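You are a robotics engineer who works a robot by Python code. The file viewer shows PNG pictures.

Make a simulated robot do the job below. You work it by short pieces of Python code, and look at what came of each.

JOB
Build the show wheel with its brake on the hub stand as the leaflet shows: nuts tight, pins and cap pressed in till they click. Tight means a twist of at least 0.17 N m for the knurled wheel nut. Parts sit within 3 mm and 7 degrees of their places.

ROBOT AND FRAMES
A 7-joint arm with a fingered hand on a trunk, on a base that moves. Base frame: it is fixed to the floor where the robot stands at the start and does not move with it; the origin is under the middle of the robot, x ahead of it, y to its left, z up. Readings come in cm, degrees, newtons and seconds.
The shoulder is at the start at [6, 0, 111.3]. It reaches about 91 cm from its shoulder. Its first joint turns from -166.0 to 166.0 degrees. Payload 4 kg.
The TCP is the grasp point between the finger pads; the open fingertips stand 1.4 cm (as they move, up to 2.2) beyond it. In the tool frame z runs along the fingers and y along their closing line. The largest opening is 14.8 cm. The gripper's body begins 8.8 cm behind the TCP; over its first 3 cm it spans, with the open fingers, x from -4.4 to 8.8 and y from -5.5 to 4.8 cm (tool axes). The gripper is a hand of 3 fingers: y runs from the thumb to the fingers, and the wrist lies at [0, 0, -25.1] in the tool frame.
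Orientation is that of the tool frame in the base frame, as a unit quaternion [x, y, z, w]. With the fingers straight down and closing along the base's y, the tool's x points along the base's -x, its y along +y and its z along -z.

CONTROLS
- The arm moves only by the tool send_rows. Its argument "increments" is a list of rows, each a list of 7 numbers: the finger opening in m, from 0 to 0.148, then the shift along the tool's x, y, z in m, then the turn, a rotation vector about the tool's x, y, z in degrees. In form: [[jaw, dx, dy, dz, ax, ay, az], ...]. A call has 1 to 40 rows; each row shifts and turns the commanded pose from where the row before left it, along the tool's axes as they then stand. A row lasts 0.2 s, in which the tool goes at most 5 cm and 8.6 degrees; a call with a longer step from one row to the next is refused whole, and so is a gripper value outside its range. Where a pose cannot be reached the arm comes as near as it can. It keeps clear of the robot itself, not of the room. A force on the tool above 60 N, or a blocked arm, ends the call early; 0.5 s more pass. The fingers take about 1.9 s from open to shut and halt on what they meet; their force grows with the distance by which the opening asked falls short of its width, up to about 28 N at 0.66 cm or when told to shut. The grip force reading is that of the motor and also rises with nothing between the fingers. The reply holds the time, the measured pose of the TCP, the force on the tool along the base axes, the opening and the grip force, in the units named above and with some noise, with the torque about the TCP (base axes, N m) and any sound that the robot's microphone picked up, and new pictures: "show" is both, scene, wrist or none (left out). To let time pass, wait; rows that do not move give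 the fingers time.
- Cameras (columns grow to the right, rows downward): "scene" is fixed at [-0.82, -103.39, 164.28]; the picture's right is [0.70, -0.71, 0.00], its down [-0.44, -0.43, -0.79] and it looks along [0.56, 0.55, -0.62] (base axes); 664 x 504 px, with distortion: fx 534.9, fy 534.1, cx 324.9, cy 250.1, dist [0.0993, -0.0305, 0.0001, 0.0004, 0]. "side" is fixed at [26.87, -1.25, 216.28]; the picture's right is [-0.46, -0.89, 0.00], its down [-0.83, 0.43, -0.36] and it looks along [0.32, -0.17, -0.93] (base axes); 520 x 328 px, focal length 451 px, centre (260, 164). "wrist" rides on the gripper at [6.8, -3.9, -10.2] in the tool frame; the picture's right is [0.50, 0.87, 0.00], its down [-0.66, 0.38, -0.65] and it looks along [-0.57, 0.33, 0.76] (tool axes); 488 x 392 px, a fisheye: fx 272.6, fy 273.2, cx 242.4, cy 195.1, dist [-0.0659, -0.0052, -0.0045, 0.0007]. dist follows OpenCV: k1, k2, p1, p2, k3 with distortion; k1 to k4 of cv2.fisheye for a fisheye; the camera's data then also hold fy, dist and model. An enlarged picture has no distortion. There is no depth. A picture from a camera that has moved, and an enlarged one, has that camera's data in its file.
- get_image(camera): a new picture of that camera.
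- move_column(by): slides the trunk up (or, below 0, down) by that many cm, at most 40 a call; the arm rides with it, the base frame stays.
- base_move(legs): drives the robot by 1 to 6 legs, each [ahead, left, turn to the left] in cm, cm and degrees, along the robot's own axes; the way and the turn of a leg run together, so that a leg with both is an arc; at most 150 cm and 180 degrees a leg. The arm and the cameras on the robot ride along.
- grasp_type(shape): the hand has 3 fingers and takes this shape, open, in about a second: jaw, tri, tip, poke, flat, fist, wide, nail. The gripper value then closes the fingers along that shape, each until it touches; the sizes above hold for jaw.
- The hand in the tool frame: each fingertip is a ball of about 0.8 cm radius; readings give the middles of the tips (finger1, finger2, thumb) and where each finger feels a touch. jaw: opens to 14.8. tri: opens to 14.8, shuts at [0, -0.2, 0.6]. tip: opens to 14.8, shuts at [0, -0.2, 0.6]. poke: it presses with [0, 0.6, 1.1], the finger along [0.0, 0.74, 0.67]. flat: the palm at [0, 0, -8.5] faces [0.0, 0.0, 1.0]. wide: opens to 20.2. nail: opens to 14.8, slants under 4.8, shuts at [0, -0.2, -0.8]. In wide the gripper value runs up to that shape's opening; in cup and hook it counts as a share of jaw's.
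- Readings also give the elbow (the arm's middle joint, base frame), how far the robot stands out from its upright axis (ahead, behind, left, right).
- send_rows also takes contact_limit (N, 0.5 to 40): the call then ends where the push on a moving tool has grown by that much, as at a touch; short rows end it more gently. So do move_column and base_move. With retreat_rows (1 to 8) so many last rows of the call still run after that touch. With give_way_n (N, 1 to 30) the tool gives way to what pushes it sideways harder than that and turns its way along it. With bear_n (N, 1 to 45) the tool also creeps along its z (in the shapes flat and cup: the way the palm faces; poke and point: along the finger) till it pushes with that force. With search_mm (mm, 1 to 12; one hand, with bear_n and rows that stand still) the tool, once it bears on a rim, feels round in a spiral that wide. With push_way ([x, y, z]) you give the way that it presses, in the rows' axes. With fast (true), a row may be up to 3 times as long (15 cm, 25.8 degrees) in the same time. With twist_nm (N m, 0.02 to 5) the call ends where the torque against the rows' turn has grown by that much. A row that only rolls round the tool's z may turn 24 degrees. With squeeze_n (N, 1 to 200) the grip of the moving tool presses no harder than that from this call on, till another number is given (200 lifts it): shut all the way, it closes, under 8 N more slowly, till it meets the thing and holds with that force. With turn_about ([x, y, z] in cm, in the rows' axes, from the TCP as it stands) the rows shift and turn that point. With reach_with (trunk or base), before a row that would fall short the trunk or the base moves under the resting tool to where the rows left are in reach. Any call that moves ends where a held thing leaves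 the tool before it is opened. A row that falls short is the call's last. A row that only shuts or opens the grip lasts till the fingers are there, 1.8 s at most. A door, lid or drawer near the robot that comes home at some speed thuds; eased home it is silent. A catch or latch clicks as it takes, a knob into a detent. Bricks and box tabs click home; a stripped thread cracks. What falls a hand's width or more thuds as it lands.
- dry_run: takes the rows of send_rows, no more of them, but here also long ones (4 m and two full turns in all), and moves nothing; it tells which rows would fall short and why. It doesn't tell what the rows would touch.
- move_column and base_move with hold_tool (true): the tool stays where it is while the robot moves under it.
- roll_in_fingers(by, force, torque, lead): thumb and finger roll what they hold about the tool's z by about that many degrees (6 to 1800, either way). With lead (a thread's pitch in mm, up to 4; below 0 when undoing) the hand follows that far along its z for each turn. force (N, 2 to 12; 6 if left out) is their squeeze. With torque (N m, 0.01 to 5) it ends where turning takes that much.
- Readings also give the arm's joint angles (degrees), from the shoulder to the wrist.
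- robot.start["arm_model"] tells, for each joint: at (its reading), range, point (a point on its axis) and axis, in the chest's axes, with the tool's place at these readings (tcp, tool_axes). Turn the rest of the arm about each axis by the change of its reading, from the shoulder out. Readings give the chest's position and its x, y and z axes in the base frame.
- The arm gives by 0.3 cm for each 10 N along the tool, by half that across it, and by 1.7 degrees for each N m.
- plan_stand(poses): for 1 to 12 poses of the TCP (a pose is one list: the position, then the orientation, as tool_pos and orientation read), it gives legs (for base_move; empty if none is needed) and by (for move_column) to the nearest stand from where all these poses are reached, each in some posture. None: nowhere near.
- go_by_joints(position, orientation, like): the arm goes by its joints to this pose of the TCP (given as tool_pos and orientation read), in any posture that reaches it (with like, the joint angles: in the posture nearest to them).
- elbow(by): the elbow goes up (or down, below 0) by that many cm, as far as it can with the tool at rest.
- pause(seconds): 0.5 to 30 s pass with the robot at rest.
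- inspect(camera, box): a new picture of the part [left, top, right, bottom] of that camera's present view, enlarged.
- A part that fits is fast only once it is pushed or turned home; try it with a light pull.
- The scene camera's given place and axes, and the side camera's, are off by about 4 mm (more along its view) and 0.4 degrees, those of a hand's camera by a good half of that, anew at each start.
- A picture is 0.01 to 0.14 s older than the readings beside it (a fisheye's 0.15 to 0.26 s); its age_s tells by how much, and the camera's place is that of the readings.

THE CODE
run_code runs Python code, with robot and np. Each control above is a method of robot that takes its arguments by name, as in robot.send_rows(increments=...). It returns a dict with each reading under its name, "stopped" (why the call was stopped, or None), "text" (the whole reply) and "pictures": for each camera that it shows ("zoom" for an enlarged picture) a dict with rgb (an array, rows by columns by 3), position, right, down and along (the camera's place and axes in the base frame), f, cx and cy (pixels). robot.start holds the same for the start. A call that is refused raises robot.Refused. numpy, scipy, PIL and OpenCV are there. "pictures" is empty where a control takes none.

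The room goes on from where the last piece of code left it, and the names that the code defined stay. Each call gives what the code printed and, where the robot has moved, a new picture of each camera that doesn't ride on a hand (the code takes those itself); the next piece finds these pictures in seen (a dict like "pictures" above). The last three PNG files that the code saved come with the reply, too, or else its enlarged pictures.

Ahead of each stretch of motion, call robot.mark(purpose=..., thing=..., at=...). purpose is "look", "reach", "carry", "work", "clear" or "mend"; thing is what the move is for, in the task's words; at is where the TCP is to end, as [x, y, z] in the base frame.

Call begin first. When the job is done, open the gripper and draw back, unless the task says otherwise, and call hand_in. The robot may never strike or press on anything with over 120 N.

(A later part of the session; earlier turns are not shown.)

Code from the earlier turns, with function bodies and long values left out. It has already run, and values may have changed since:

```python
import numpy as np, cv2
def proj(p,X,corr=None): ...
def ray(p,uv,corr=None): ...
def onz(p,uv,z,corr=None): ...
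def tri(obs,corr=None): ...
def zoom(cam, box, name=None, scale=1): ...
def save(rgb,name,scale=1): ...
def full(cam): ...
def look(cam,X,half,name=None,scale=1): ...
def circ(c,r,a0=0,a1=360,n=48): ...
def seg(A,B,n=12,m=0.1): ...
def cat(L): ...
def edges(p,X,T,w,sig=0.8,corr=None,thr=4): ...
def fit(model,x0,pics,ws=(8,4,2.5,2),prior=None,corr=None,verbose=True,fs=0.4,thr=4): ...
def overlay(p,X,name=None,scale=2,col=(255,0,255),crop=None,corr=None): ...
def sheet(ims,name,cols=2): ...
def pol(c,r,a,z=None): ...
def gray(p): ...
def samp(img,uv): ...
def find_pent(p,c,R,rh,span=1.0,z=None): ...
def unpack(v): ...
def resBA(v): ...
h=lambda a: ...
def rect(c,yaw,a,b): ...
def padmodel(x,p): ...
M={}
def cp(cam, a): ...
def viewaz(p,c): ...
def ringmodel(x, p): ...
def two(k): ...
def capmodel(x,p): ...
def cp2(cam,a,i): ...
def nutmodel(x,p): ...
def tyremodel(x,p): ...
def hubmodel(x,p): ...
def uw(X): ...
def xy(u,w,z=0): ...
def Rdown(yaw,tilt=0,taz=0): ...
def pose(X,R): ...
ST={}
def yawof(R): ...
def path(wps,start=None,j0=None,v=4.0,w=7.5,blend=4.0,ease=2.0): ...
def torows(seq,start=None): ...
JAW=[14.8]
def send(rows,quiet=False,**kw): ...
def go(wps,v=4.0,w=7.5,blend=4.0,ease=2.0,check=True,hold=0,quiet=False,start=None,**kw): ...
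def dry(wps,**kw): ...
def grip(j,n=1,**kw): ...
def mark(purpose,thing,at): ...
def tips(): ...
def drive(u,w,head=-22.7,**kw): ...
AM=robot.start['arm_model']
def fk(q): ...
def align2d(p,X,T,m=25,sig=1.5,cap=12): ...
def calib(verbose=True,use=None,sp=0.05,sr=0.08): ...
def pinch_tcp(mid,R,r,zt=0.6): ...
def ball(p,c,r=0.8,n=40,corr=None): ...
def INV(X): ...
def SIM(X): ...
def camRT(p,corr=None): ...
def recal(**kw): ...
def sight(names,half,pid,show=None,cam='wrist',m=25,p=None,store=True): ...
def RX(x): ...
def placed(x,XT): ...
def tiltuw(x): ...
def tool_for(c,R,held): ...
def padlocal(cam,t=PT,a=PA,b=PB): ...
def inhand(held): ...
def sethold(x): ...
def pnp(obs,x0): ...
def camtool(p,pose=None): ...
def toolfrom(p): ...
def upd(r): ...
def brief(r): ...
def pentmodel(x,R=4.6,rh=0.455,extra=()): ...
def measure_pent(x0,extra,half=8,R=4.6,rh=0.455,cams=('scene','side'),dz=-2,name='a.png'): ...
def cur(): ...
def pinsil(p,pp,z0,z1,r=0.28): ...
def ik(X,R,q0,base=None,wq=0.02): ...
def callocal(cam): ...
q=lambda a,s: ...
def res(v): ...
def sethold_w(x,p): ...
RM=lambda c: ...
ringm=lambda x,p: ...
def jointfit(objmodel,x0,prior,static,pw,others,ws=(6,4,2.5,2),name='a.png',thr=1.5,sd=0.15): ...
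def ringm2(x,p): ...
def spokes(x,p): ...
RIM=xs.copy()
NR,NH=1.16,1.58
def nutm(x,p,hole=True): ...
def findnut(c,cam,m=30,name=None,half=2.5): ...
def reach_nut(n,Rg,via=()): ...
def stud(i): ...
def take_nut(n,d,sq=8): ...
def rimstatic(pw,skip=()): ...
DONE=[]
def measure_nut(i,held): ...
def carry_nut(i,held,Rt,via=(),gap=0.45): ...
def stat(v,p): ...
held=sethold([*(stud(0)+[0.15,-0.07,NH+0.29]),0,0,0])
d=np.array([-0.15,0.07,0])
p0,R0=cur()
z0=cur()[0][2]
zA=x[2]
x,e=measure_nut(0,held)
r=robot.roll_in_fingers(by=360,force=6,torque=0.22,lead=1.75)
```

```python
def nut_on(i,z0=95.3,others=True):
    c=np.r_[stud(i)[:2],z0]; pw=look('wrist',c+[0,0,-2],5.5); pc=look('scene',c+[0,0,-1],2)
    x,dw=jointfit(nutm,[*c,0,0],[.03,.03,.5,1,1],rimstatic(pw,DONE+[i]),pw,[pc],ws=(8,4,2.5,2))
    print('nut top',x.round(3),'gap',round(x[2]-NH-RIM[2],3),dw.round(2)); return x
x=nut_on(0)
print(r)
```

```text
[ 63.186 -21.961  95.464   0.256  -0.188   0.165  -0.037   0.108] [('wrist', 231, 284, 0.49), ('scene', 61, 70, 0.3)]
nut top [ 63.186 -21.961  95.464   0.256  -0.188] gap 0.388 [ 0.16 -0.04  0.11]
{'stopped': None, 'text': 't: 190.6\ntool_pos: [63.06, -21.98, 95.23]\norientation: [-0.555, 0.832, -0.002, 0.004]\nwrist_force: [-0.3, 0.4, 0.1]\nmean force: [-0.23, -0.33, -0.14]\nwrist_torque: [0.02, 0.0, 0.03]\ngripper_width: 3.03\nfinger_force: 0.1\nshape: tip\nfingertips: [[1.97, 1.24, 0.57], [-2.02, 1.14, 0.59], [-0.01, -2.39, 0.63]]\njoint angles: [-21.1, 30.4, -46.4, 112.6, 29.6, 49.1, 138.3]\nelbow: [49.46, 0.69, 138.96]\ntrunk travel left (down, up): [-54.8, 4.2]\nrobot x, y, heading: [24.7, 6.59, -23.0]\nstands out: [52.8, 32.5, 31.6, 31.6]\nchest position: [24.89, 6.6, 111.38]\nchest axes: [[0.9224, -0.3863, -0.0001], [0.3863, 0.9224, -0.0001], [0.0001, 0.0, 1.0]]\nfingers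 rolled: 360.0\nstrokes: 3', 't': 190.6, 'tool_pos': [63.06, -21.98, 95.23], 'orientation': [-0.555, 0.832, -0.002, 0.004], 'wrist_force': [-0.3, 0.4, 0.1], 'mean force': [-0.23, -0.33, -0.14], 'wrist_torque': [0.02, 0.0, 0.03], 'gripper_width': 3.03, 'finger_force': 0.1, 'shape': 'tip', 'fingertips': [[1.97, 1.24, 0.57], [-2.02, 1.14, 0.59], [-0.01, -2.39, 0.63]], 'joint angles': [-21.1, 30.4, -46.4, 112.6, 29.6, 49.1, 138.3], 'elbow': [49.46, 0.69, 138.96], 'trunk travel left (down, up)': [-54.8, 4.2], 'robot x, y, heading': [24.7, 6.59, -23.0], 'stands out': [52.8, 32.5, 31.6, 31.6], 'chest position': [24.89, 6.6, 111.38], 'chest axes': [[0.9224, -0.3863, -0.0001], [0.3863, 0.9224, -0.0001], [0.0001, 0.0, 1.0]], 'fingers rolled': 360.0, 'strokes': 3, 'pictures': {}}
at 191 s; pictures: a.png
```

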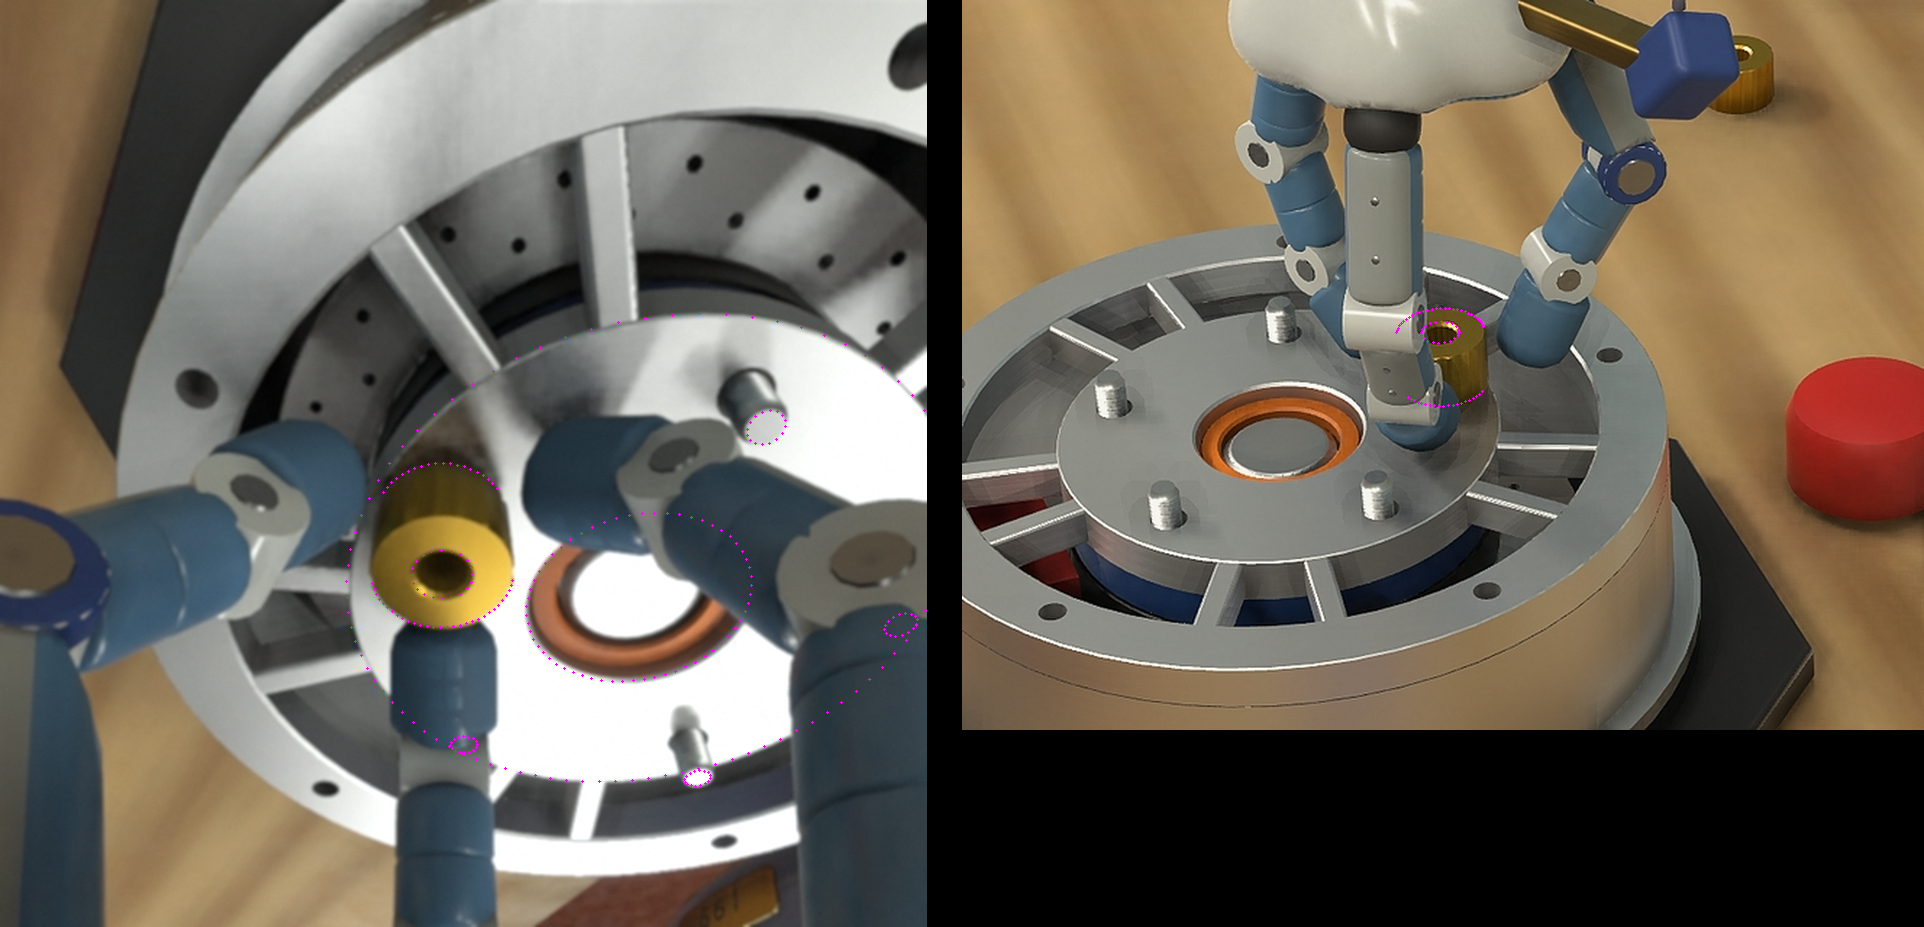

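```python
print(AM['range'])
def unwind(deg,jaw=3.0):
    n=int(np.ceil(deg/24)); 
    r=send([[jaw/100,0,0,0,0,0,0]]*(0 if abs(JAW[0]-jaw)<0.2 else 1)+[[jaw/100,0,0,0,0,0,-deg/n]]*n,quiet=True); JAW[0]=jaw; return r
def wind(deg,sq=7,tw=0.11,bear=2,step=24):
    n=int(np.ceil(deg/step))
    if JAW[0]>0: send([[0]*7],squeeze_n=sq,quiet=True); JAW[0]=0
    r=send([[0,0,0,0,0,0,deg/n]]*n,bear_n=bear,twist_nm=tw,squeeze_n=sq); print(r['wrist_torque'],r['joint angles']); return r
JAW[0]=3.0
r=unwind(312); print(r['tool_pos'],r['joint angles'],r['stopped'])
r=wind(360)
x=nut_on(0)
```

```text
[[-164.0, 164.0], [-84.0, 118.0], [-147.0, 147.0], [2.0, 147.0], [-164.0, 164.0], [-115.0, 115.0], [-172.0, 172.0]]
[63.05, -21.96, 95.23] [35.7, 24.7, 23.5, 112.5, -13.0, 45.3, -136.9] None
t: 198.3; tool_pos: [63.12, -21.8, 95.16]; wrist_force: [0.1, 1.9, -0.6]; wrist_torque: [0.06, 0.0, 0.04]; gripper_width: 2.03; finger_force: 6.8; fingertips: [[1.44, 0.83, 0.56], [-1.45, 0.82, 0.43], [-0.03, -1.69, 0.62]]; touch: [[0.99, 0.42, 0.64], [-1.0, 0.62, 0.56], [0.17, -1.08, 0.68]]; joint angles: [-33.6, 41.5, -65.5, 112.6, 46.1, 57.0, 173.9]; joints allow a turn about the tool's z of: [10.0, -360.0]; TCP: [63.16, -21.81, 95.15]; yaw: 18.96; z_axis: [0.004, -0.0046, -1.0]
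[0.06, 0.0, 0.04] [-33.6, 41.5, -65.5, 112.6, 46.1, 57.0, 173.9]
[ 63.283 -21.853  95.23    1.497   0.269  -0.016  -0.074   0.304] [('wrist', 151, 284, 0.56), ('scene', 67, 70, 0.32)]
nut top [ 63.283 -21.853  95.23    1.497   0.269] gap 0.153 [-0.02 -0.07  0.3 ]
at 198 s; pictures: scene, side, a.png
```

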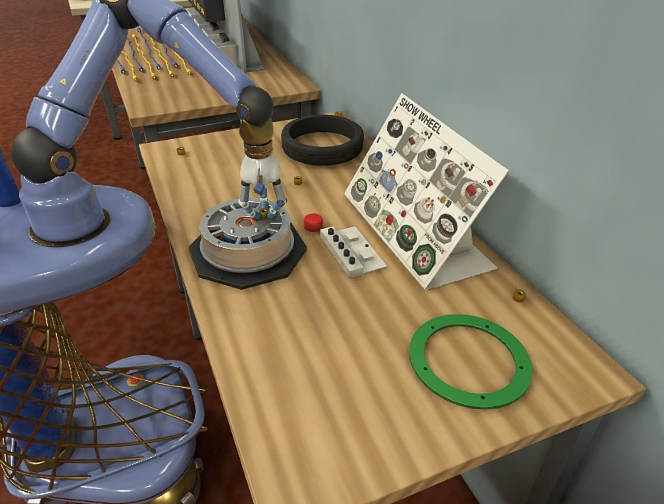

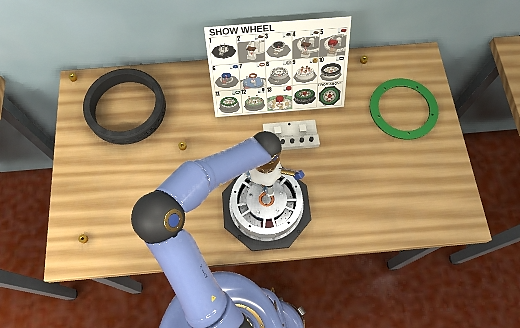

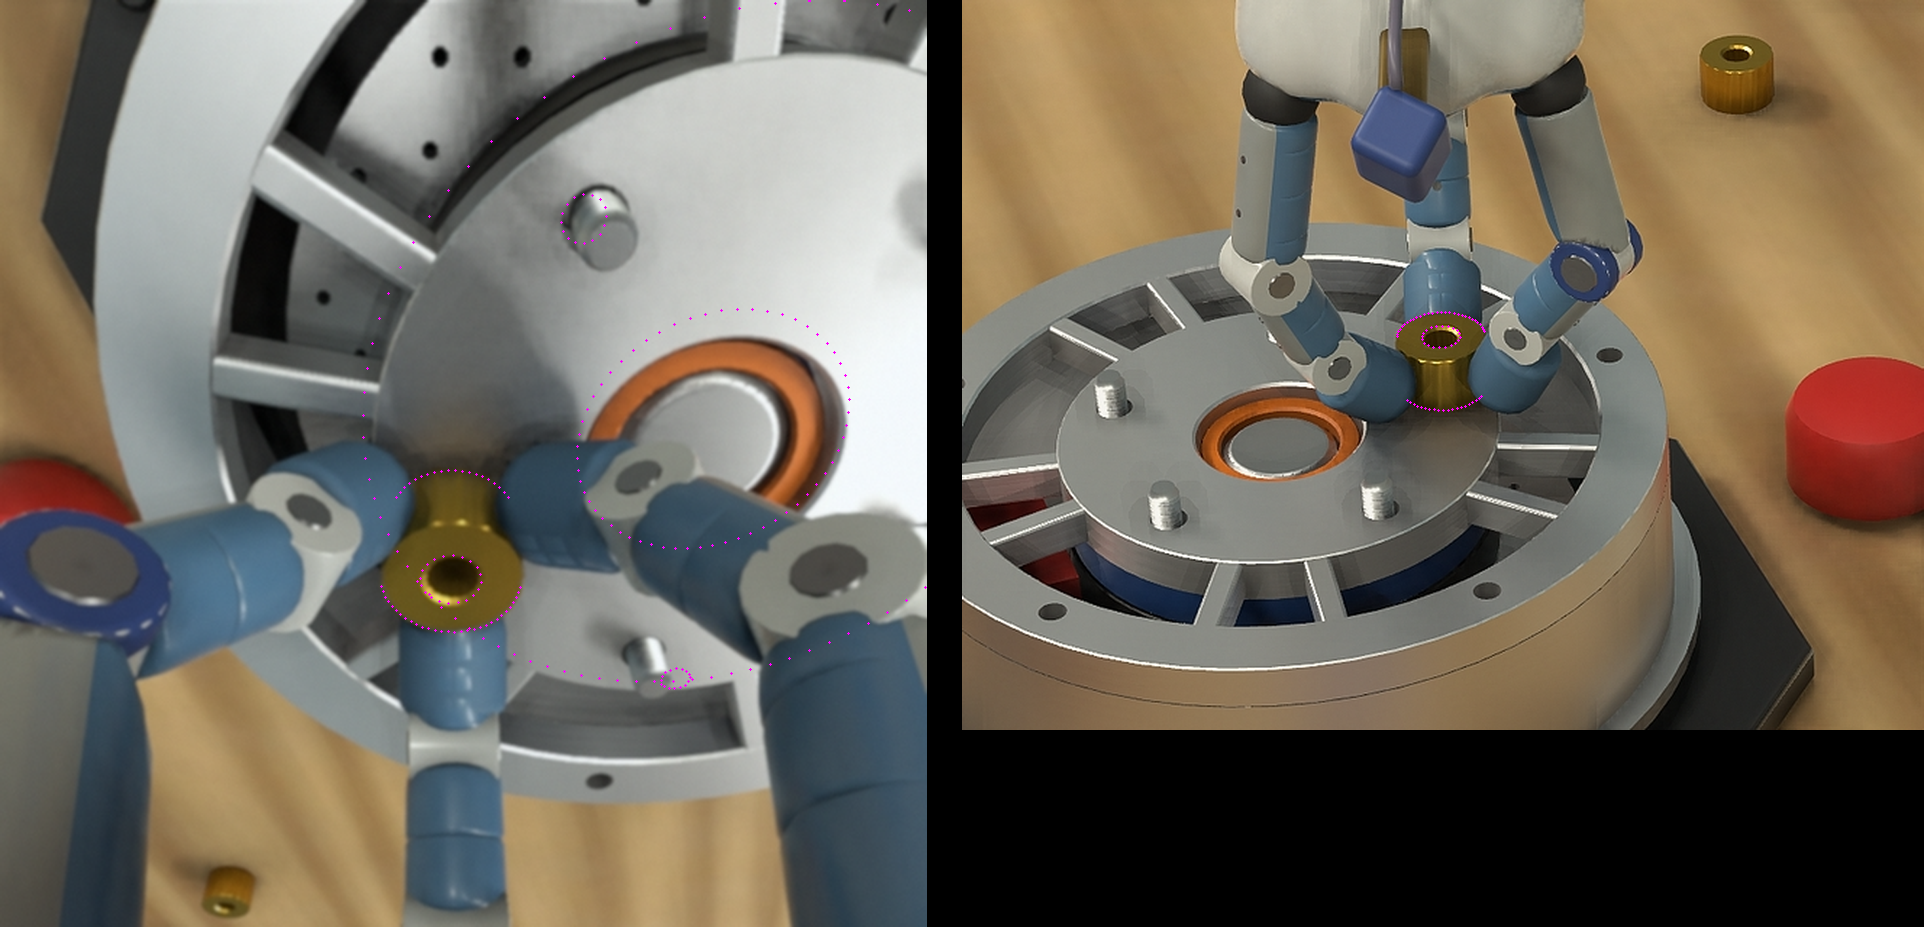

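```python
def nut_z(i,z0=95.3,xy0=None,name='a.png'):
    c=np.r_[stud(i)[:2] if xy0 is None else xy0,z0]; pc=look('scene',c+[0,0,-1],2)
    m=lambda x,p:nutm([x[0],x[1],x[2]],p)
    x=fit(m,c,[pc],ws=(8,4,2.5,2),prior=[.002,.002,1],thr=1.5,verbose=False)
    if name: overlay(pc,m(x,pc)[0],name,1.5)
    print('nut top',x.round(3),'gap',round(x[2]-NH-RIM[2],3)); return x
x=nut_z(0,xy0=[63.186,-21.961])
x=nut_z(0)
print(stud(0))
```

```text
nut top [ 63.185 -21.96   95.342] gap 0.266
nut top [ 63.221 -21.901  95.298] gap 0.222
[ 63.202 -21.901  94.518]
at 198 s; pictures: a.png
```

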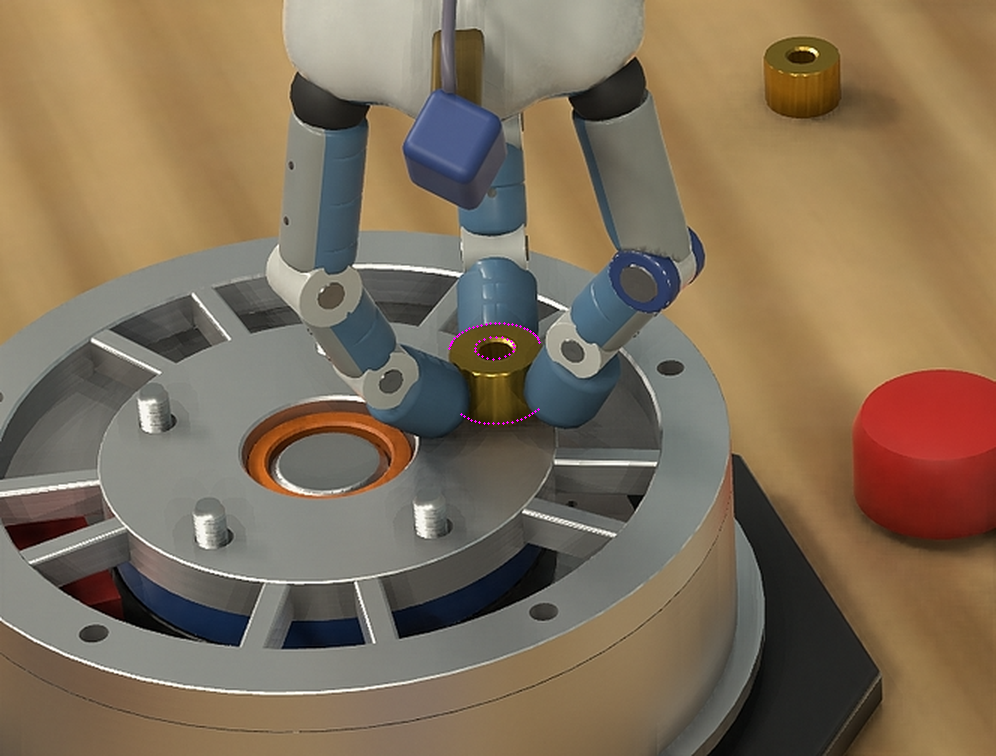

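```python
def unwind(deg,jaw=3.0,to=None):
    n=int(np.ceil(deg/24)); j=jaw/100; rows=[[j,0,0,0,0,0,0]]
    if to is not None:
        p0,R0=cur(); d=R0.inv().apply(np.array(to)-p0)/100
        if np.linalg.norm(d)>0.0008: rows.append([j,*d,0,0,0])
    r=send(rows+[[j,0,0,0,0,0,-deg/n]]*n,quiet=True); JAW[0]=jaw; return r
def wind(deg,sq=7,tw=0.11,bear=2,step=24):
    n=int(np.ceil(deg/step))
    if JAW[0]>0: send([[0]*7],squeeze_n=sq,quiet=True); JAW[0]=0
    y0=yawof(cur()[1])
    r=send([[0,0,0,0,0,0,deg/n]]*n,bear_n=bear,twist_nm=tw,squeeze_n=sq,quiet=True)
    print('t',r['t'],'pos',r['tool_pos'],'F',r['wrist_force'],'T',r['wrist_torque'],'j7',r['joint angles'][6],'turned',round((y0-yawof(cur()[1]))%360),r['stopped']); return r
ax=np.r_[stud(0)[:2],95.35]
r=unwind(360,to=ax); print(r['tool_pos'],r['joint angles'],r['stopped'])
r=wind(312); x=nut_z(0)
if not r['stopped']:
    r=unwind(312,to=ax); r=wind(312); x=nut_z(0)
print(r['text'])
```

```text
[63.11, -22.02, 95.21] [26.1, 23.6, 12.0, 112.2, -6.4, 44.7, -142.9] None
t 207.4 pos [63.09, -21.93, 95.18] F [1.5, 0.8, 1.5] T [0.01, 0.01, 0.03] j7 133.0 turned 312 None
nut top [ 63.238 -21.901  95.172] gap 0.096
t 216.5 pos [63.14, -22.07, 94.81] F [-2.1, -2.1, 0.9] T [0.0, 0.02, 0.14] j7 134.2 turned 312 stopped in row 13: the torque grew by the amount asked; the commanded pose is now the measured one
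nut top [ 63.202 -21.9    95.024] gap -0.052
t: 216.5
tool_pos: [63.14, -22.07, 94.81]
orientation: [-0.553, 0.833, -0.001, 0.003]
wrist_force: [-2.1, -2.1, 0.9]
wrist_torque: [0.0, 0.02, 0.14]
gripper_width: 1.87
finger_force: 7.4
shape: tip
fingertips: [[1.2, 0.37, 0.4], [-1.15, 1.12, 0.46], [0.02, -1.46, 0.4]]
touch: [[1.04, 0.3, 0.48], [-1.1, 0.7, 0.93], [0.0, -1.13, 0.41]]
joint angles: [-25.5, 33.8, -52.7, 112.5, 35.1, 50.9, 134.2]
elbow: [50.61, 2.48, 137.88]
joints allow a turn about the tool's z of: [60.0, -360.0]
trunk travel left (down, up): [-54.8, 4.2]
robot x, y, heading: [24.7, 6.59, -23.0]
stands out: [52.4, 32.5, 31.5, 31.6]
chest position: [24.91, 6.52, 111.23]
chest axes: [[0.9224, -0.3863, 0.0], [0.3863, 0.9224, 0.0002], [-0.0001, -0.0002, 1.0]]
stopped in row 13: the torque grew by the amount asked; the commanded pose is now the measured one
at 217 s; pictures: scene, side, a.png
```

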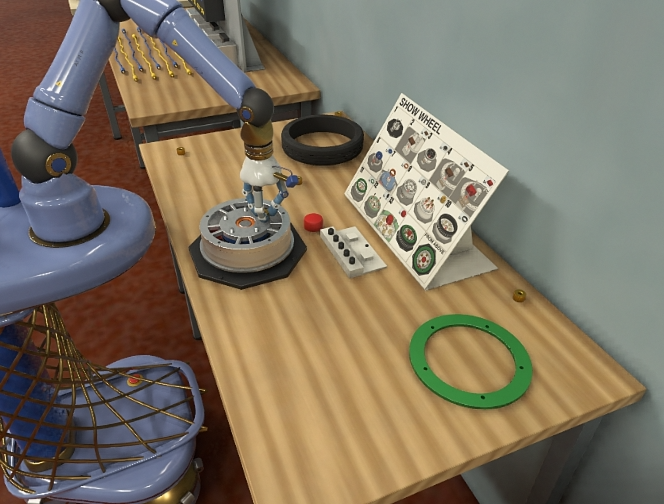

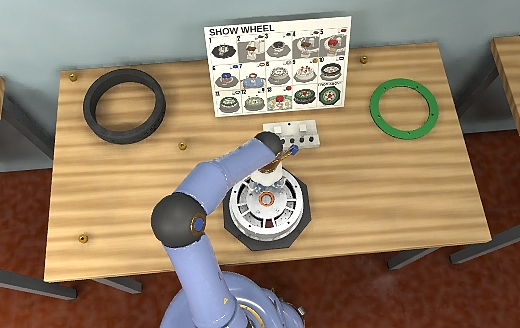

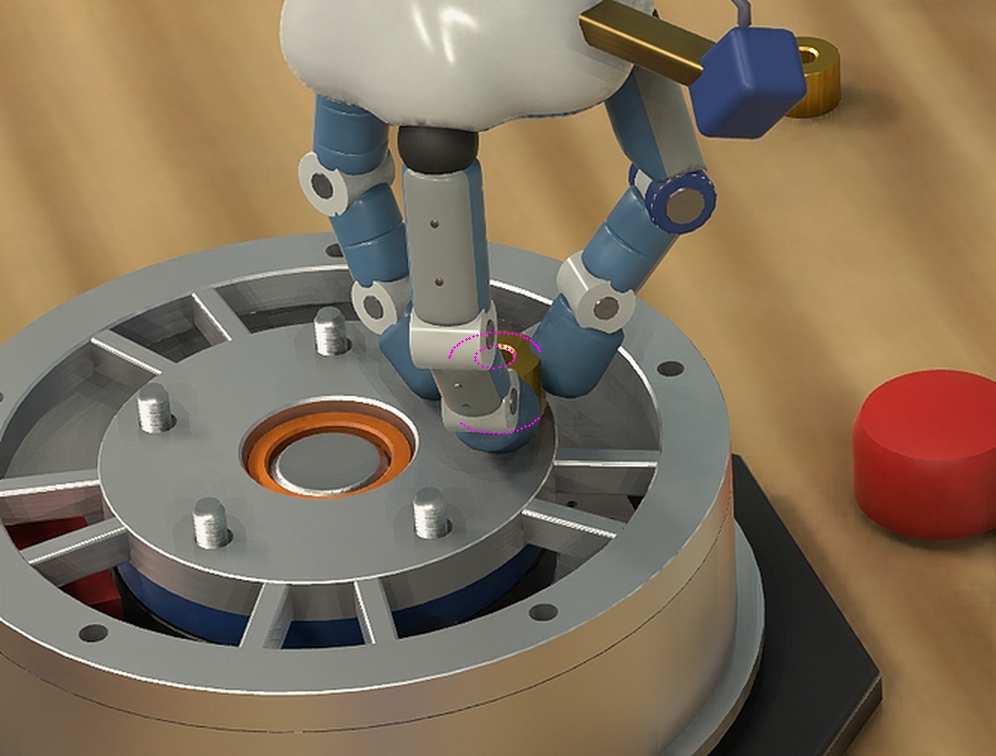

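```python
r=send([[0]*7],squeeze_n=18,quiet=True); print(r['wrist_torque'],r['wrist_force'],r['finger_force'],r['fingertips'],r['t'])
t0=r['wrist_torque'][2]; y0=yawof(cur()[1])
r=send([[0,0,0,0,0,0,3]]*14,twist_nm=max(0.03,0.22-t0),squeeze_n=18)
print(y0-yawof(cur()[1]))
```

```text
[0.09, 0.12, 0.2] [-1.9, -3.4, 0.0] 18.1 [[1.2, 0.43, 0.4], [-1.12, 1.01, 0.56], [0.04, -1.38, 0.46]] 217.2
stopped: stopped in row 4: the torque grew by the amount asked; the commanded pose is now the measured one; t: 218.3; tool_pos: [63.08, -22.19, 94.97]; wrist_force: [-2.4, -3.4, 0.9]; wrist_torque: [0.06, 0.06, 0.29]; gripper_width: 1.75; finger_force: 18.4; fingertips: [[1.09, 0.59, 0.4], [-1.33, 0.77, 0.56], [0.04, -1.38, 0.46]]; touch: [[0.76, 0.46, 0.58], [-1.19, 0.64, 0.98], [-0.02, -1.07, 0.45]]; joint angles: [-26.0, 34.5, -53.9, 112.3, 35.9, 51.6, 138.6]; joints allow a turn about the tool's z of: [50.0, -360.0]; stopped in row 4: the torque grew by the amount asked; the commanded pose is now the measured one; TCP: [63.06, -22.11, 94.92]; yaw: 61.97; z_axis: [0.0011, 0.0002, -1.0]
5.204517660124196
at 218 s; pictures: scene, side
```

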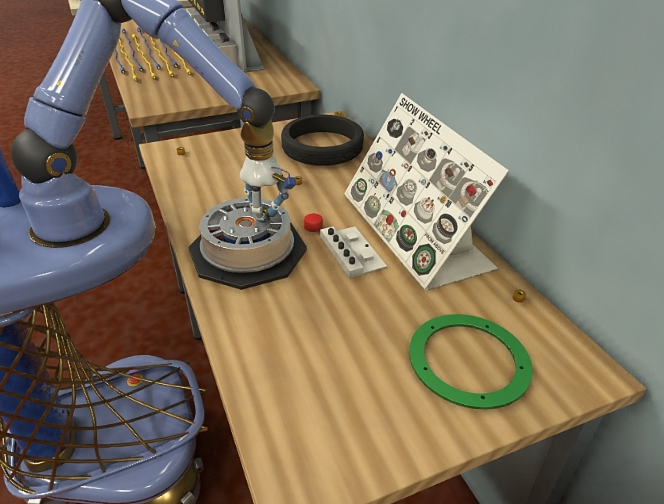

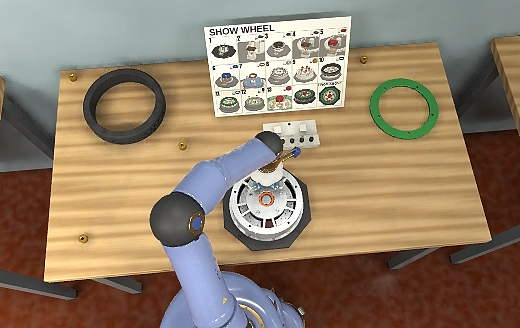

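```python
DONE.append(0)
print({k:np.round(M[k],2) for k in M if 'nut' in k})
nA=SIM(M['nutA'][:3]); nA[2]=86.72
nA,_=findnut(nA,'scene',name='b.png'); print(nA,uw(nA))
p0,R0=cur()
mark('clear','wheel nut',p0+[0,0,4])
r=grip(3.2,1,quiet=True)
d=reach_nut(nA,Rdown(-140),via=[(p0+[0,0,4.5],None,3.2)])
print(ST['joint angles'])
```

```text
{'nutA': array([88.34, -5.88, 86.58,  1.16,  0.51]), 'nutB': array([81.35, -9.96, 86.58,  1.17,  0.51]), 'nutC': array([74.88, 31.9 , 86.59,  1.17,  0.51]), 'nutD': array([128.45,  16.3 ,  86.61,   1.16,   0.47]), 'nutE': array([ 88.74, -73.93,  86.55,   1.16,   0.52])}
[88.609 -6.015] [('scene', 66, 70, 0.25)]
[88.609 -6.015 86.72 ] [84.066 28.646]
t: 225.5; tool_pos: [88.56, -6.0, 88.75]; wrist_force: [-1.0, -0.9, 0.0]; mean force: [0.15, -0.42, -0.11]; wrist_torque: [-0.02, -0.02, -0.03]; gripper_width: 3.85; finger_force: 0.1; fingertips: [[2.44, 1.43, 0.64], [-2.34, 1.32, 0.59], [-0.09, -2.74, 0.61]]; joint angles: [-19.1, 55.5, -11.8, 66.3, 11.2, 59.5, 33.8]; joints allow a turn about the tool's z of: [160.0, -240.0]; TCP: [88.64, -5.98, 88.81]; yaw: -140.06; z_axis: [-0.0037, -0.0014, -1.0]
[88.527 -6.024] [('wrist', 64, 70, 0.26)]
nut - TCP [-0.19 -0.06 -2.15] model [-0.03 -0.03 -2.09]
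[-19.1, 55.5, -11.8, 66.3, 11.2, 59.5, 33.8]
at 226 s; pictures: scene, side, b.png, a.png
```

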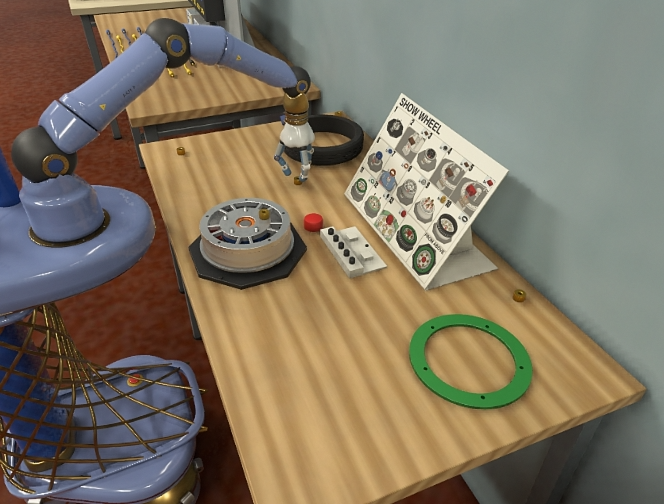

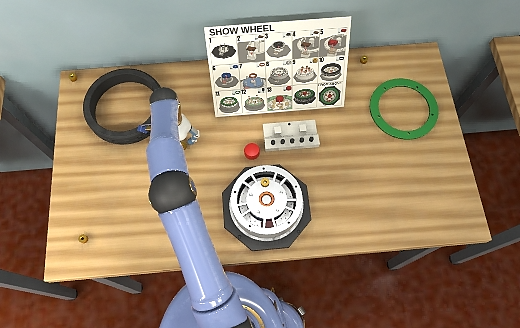

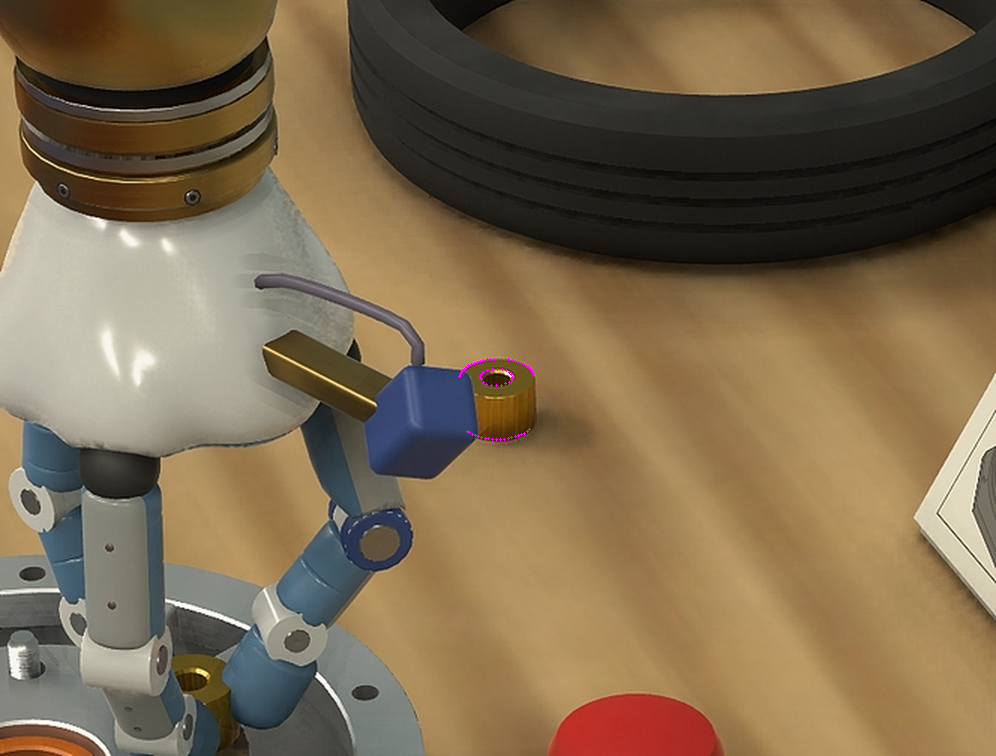

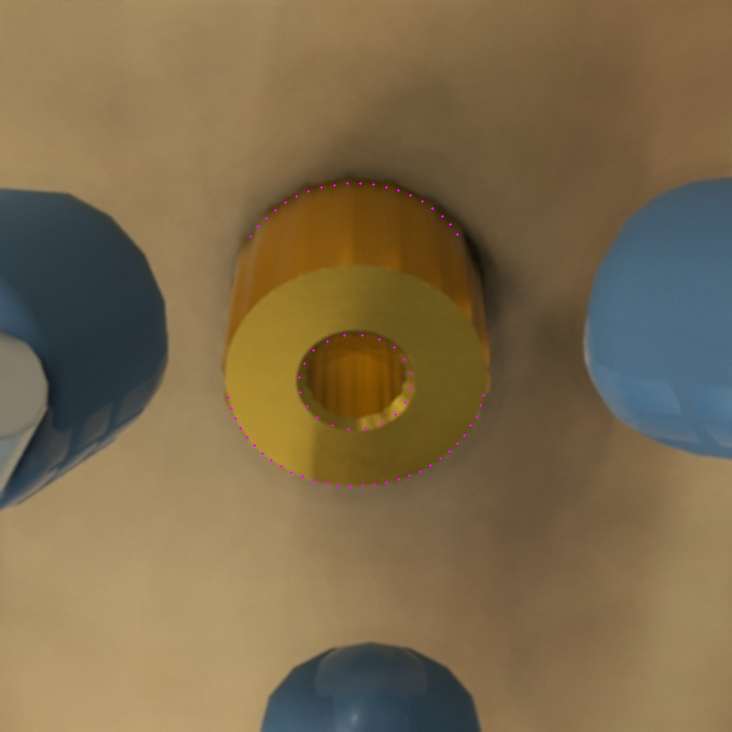

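```python
held=take_nut(nA,d)
print(ST['gripper_width'],ST['touch'])
x,e=carry_nut(2,held,Rdown(25))
print(ST['joint angles'])
```

```text
t: 228.4; tool_pos: [88.52, -6.36, 86.7]; wrist_force: [0.3, -0.2, 0.3]; mean force: [0.04, -0.17, 0.13]; wrist_torque: [-0.02, 0.0, 0.0]; gripper_width: 1.87; finger_force: 5.9; fingertips: [[1.5, 0.8, 0.62], [-1.47, 0.86, 0.64], [0.01, -1.71, 0.57]]; touch: [[1.07, 0.49, 0.58], [-0.99, 0.48, 0.56], [0.05, -1.2, 0.61]]; joint angles: [-18.8, 57.4, -11.5, 66.6, 11.4, 57.3, 33.6]; joints allow a turn about the tool's z of: [160.0, -240.0]; TCP: [88.59, -6.18, 86.72]; yaw: -140.06; z_axis: [-0.0047, -0.0007, -1.0]
[88.646 -5.842 86.875 -1.068 -0.538] [('wrist', 64, 70, 0.42)]
held [ 0.078 -0.129 -0.139]
1.87 [[1.07, 0.49, 0.58], [-0.99, 0.48, 0.56], [0.05, -1.2, 0.61]]
t: 235.0; tool_pos: [56.46, -15.93, 96.14]; wrist_force: [-0.3, -0.3, -0.9]; mean force: [0.52, -0.21, -0.67]; wrist_torque: [0.02, -0.02, -0.03]; gripper_width: 1.98; finger_force: 8.1; fingertips: [[1.44, 0.87, 0.46], [-1.55, 0.82, 0.48], [0.01, -1.71, 0.57]]; touch: [[1.14, 0.43, 0.63], [-1.03, 0.49, 0.58], [-0.07, -1.14, 0.57]]; joint angles: [25.5, 10.0, 11.3, 130.4, -3.2, 39.5, -149.5]; joints allow a turn about the tool's z of: [360.0, -20.0]; TCP: [56.52, -15.96, 96.21]; yaw: 24.74; z_axis: [0.0027, -0.005, -1.0]
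[ 56.678 -16.046  96.238   2.978   1.094   0.049  -0.007  -0.095] [('wrist', 182, 268, 0.51), ('scene', 66, 70, 0.53)]
bottom - stud [0.101 0.223 0.141]
[25.5, 10.0, 11.3, 130.4, -3.2, 39.5, -149.5]
at 235 s; pictures: scene, side, a.png
```

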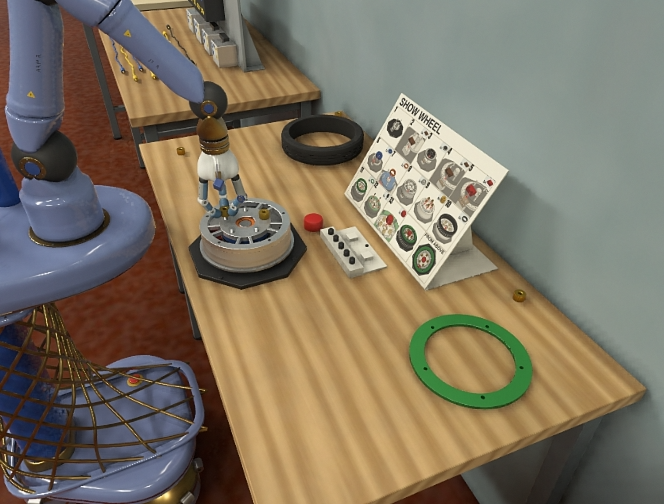

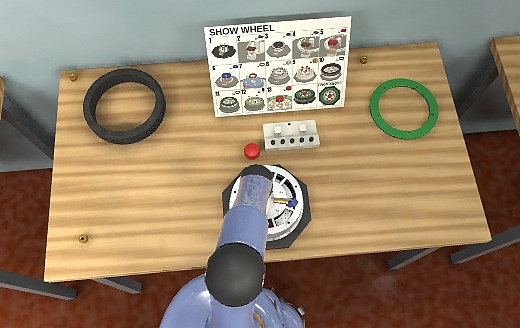

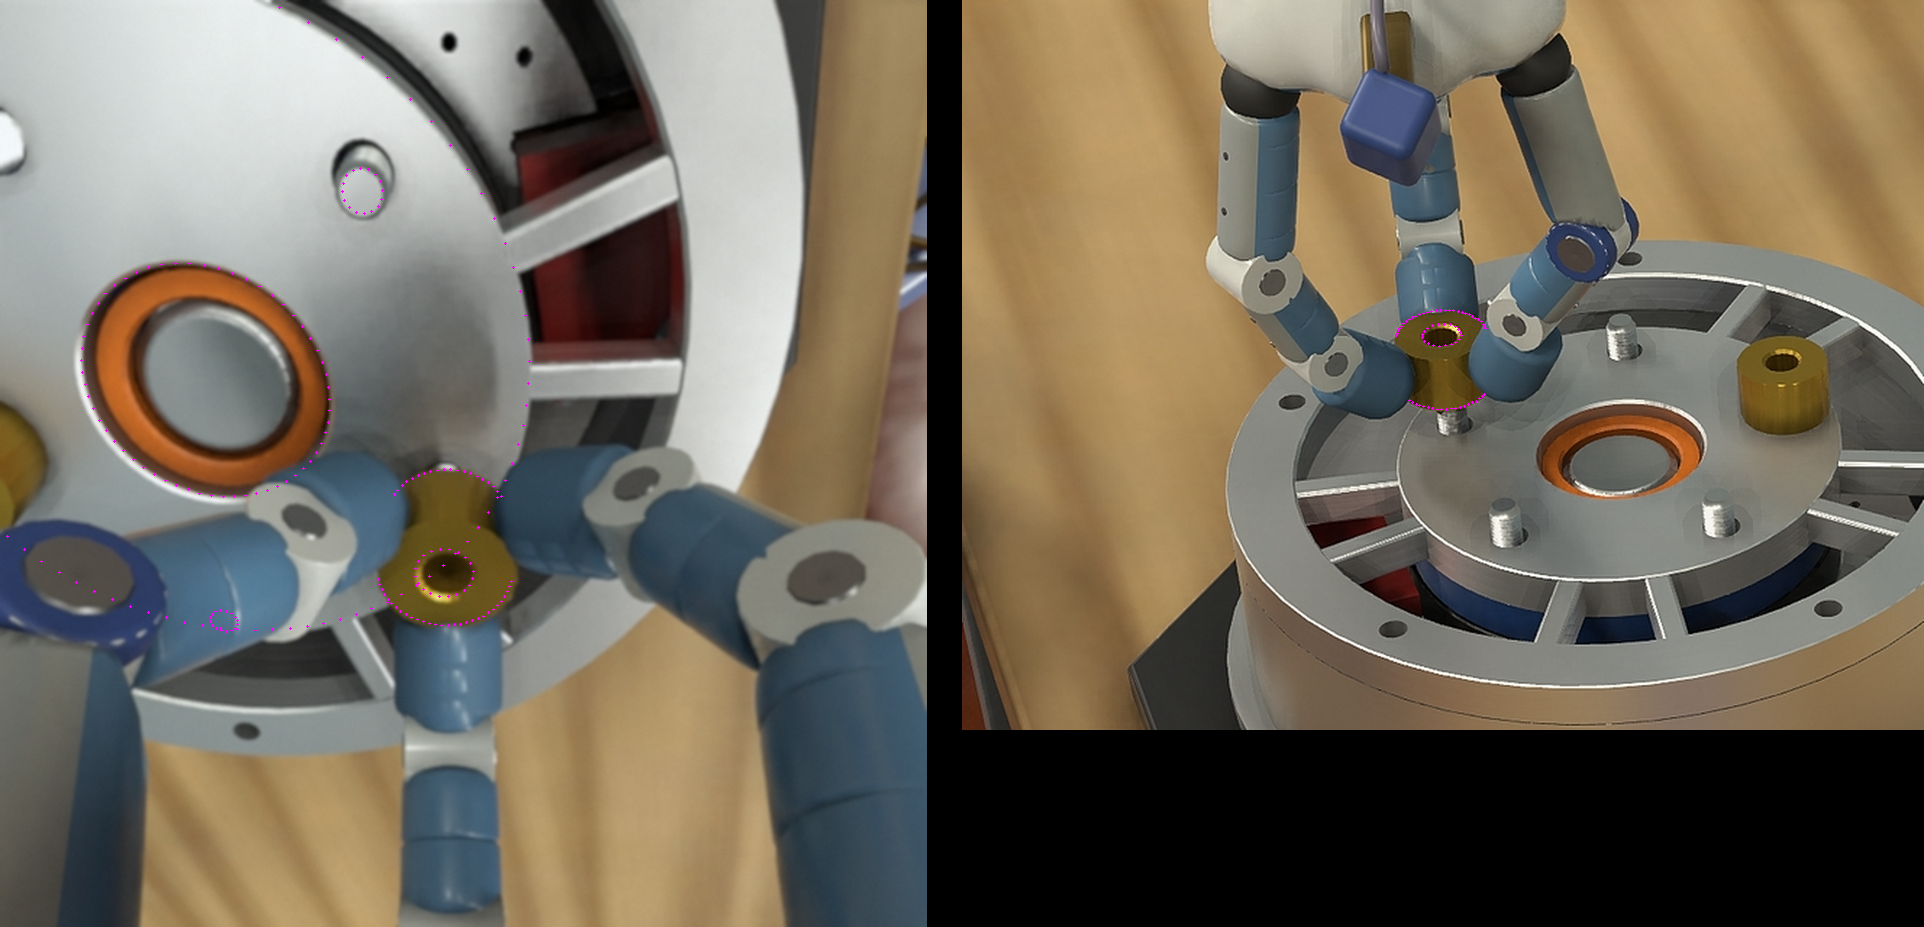

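```python
pc=look('scene',stud(2)+[0,0,0.5],1.5); pw=look('wrist',stud(2)+[0,0,0.5],2.5)
S=np.r_[np.array([pol(stud(2),0.4,a) for a in range(0,360,15)]),np.array([pol(stud(2)-[0,0,1.02],0.4,a) for a in range(0,360,15)])]
sheet([overlay(pc,np.r_[S,nutm(x,pc)[0]],scale=1.45),overlay(pw,np.r_[S,nutm(x,pw)[0]]+[0.049,-0.007,-0.095],scale=1.9)],'a.png',2)
print(stud(2),toolfrom(pw)[0],cur()[0],pc['f'],pc['rgb'].shape)
x2,e2=measure_nut(2,(np.array([0,0,-0.05]),held[1]))
sheet([overlay(pc,np.r_[S,nutm(x,pc)[0]],scale=1.45),overlay(pw,np.r_[S,nutm(x,pw)[0]]+[0.049,-0.007,-0.095],scale=1.9)],'a.png',2)
```

```text
[ 56.547 -16.187  94.518] [ 56.58  -15.999  96.281] [ 56.52  -15.965  96.21 ] 3216.0 (504, 664, 3)
[ 56.68  -16.018  96.234   2.21    1.028   0.049  -0.008  -0.094] [('wrist', 186, 268, 0.65), ('scene', 65, 70, 0.35)]
bottom - stud [0.105 0.23  0.137]
at 235 s; pictures: a.png
```

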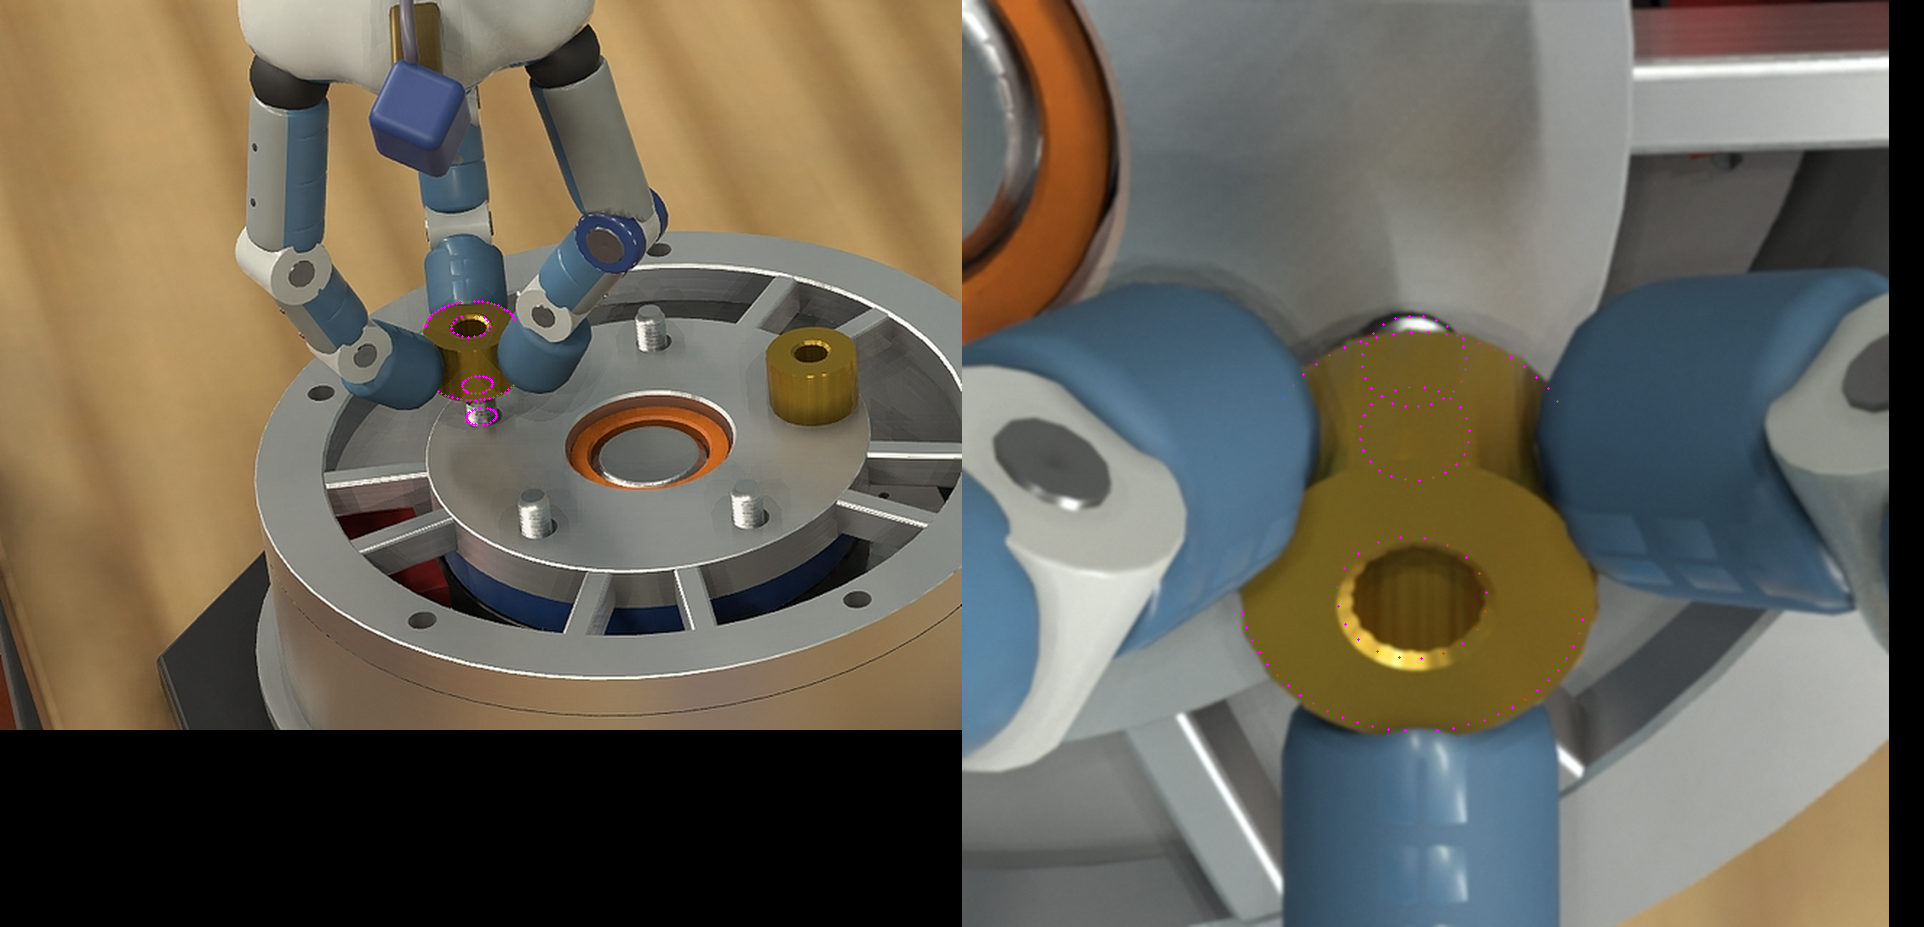

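```python
def seat_nut(i,e):
    p0,R0=cur(); mark('carry','wheel nut',p0-e+[0,0,-0.4])
    go([(p0+[-e[0],-e[1],-max(0,e[2]-0.1)],R0)],v=0.4,quiet=True)
    r=send([[0]*7]*5,bear_n=3,quiet=True); print(r['tool_pos'],r['mean force'],r['fingertips'],'sunk',round(p0[2]-e[2]-cur()[0][2],2))
    return r
r=seat_nut(2,np.array([0.05,0.18,0.18]))
x=nut_z(2,z0=cur()[0][2])
```

```text
[56.48, -16.18, 95.59] [0.13, -0.17, -0.83] [[1.51, 0.75, 0.59], [-1.55, 0.82, 0.48], [-0.05, -1.81, 0.6]] sunk 0.46
nut top [ 56.547 -16.187  95.59 ] gap 0.514
at 237 s; pictures: scene, side, a.png
```

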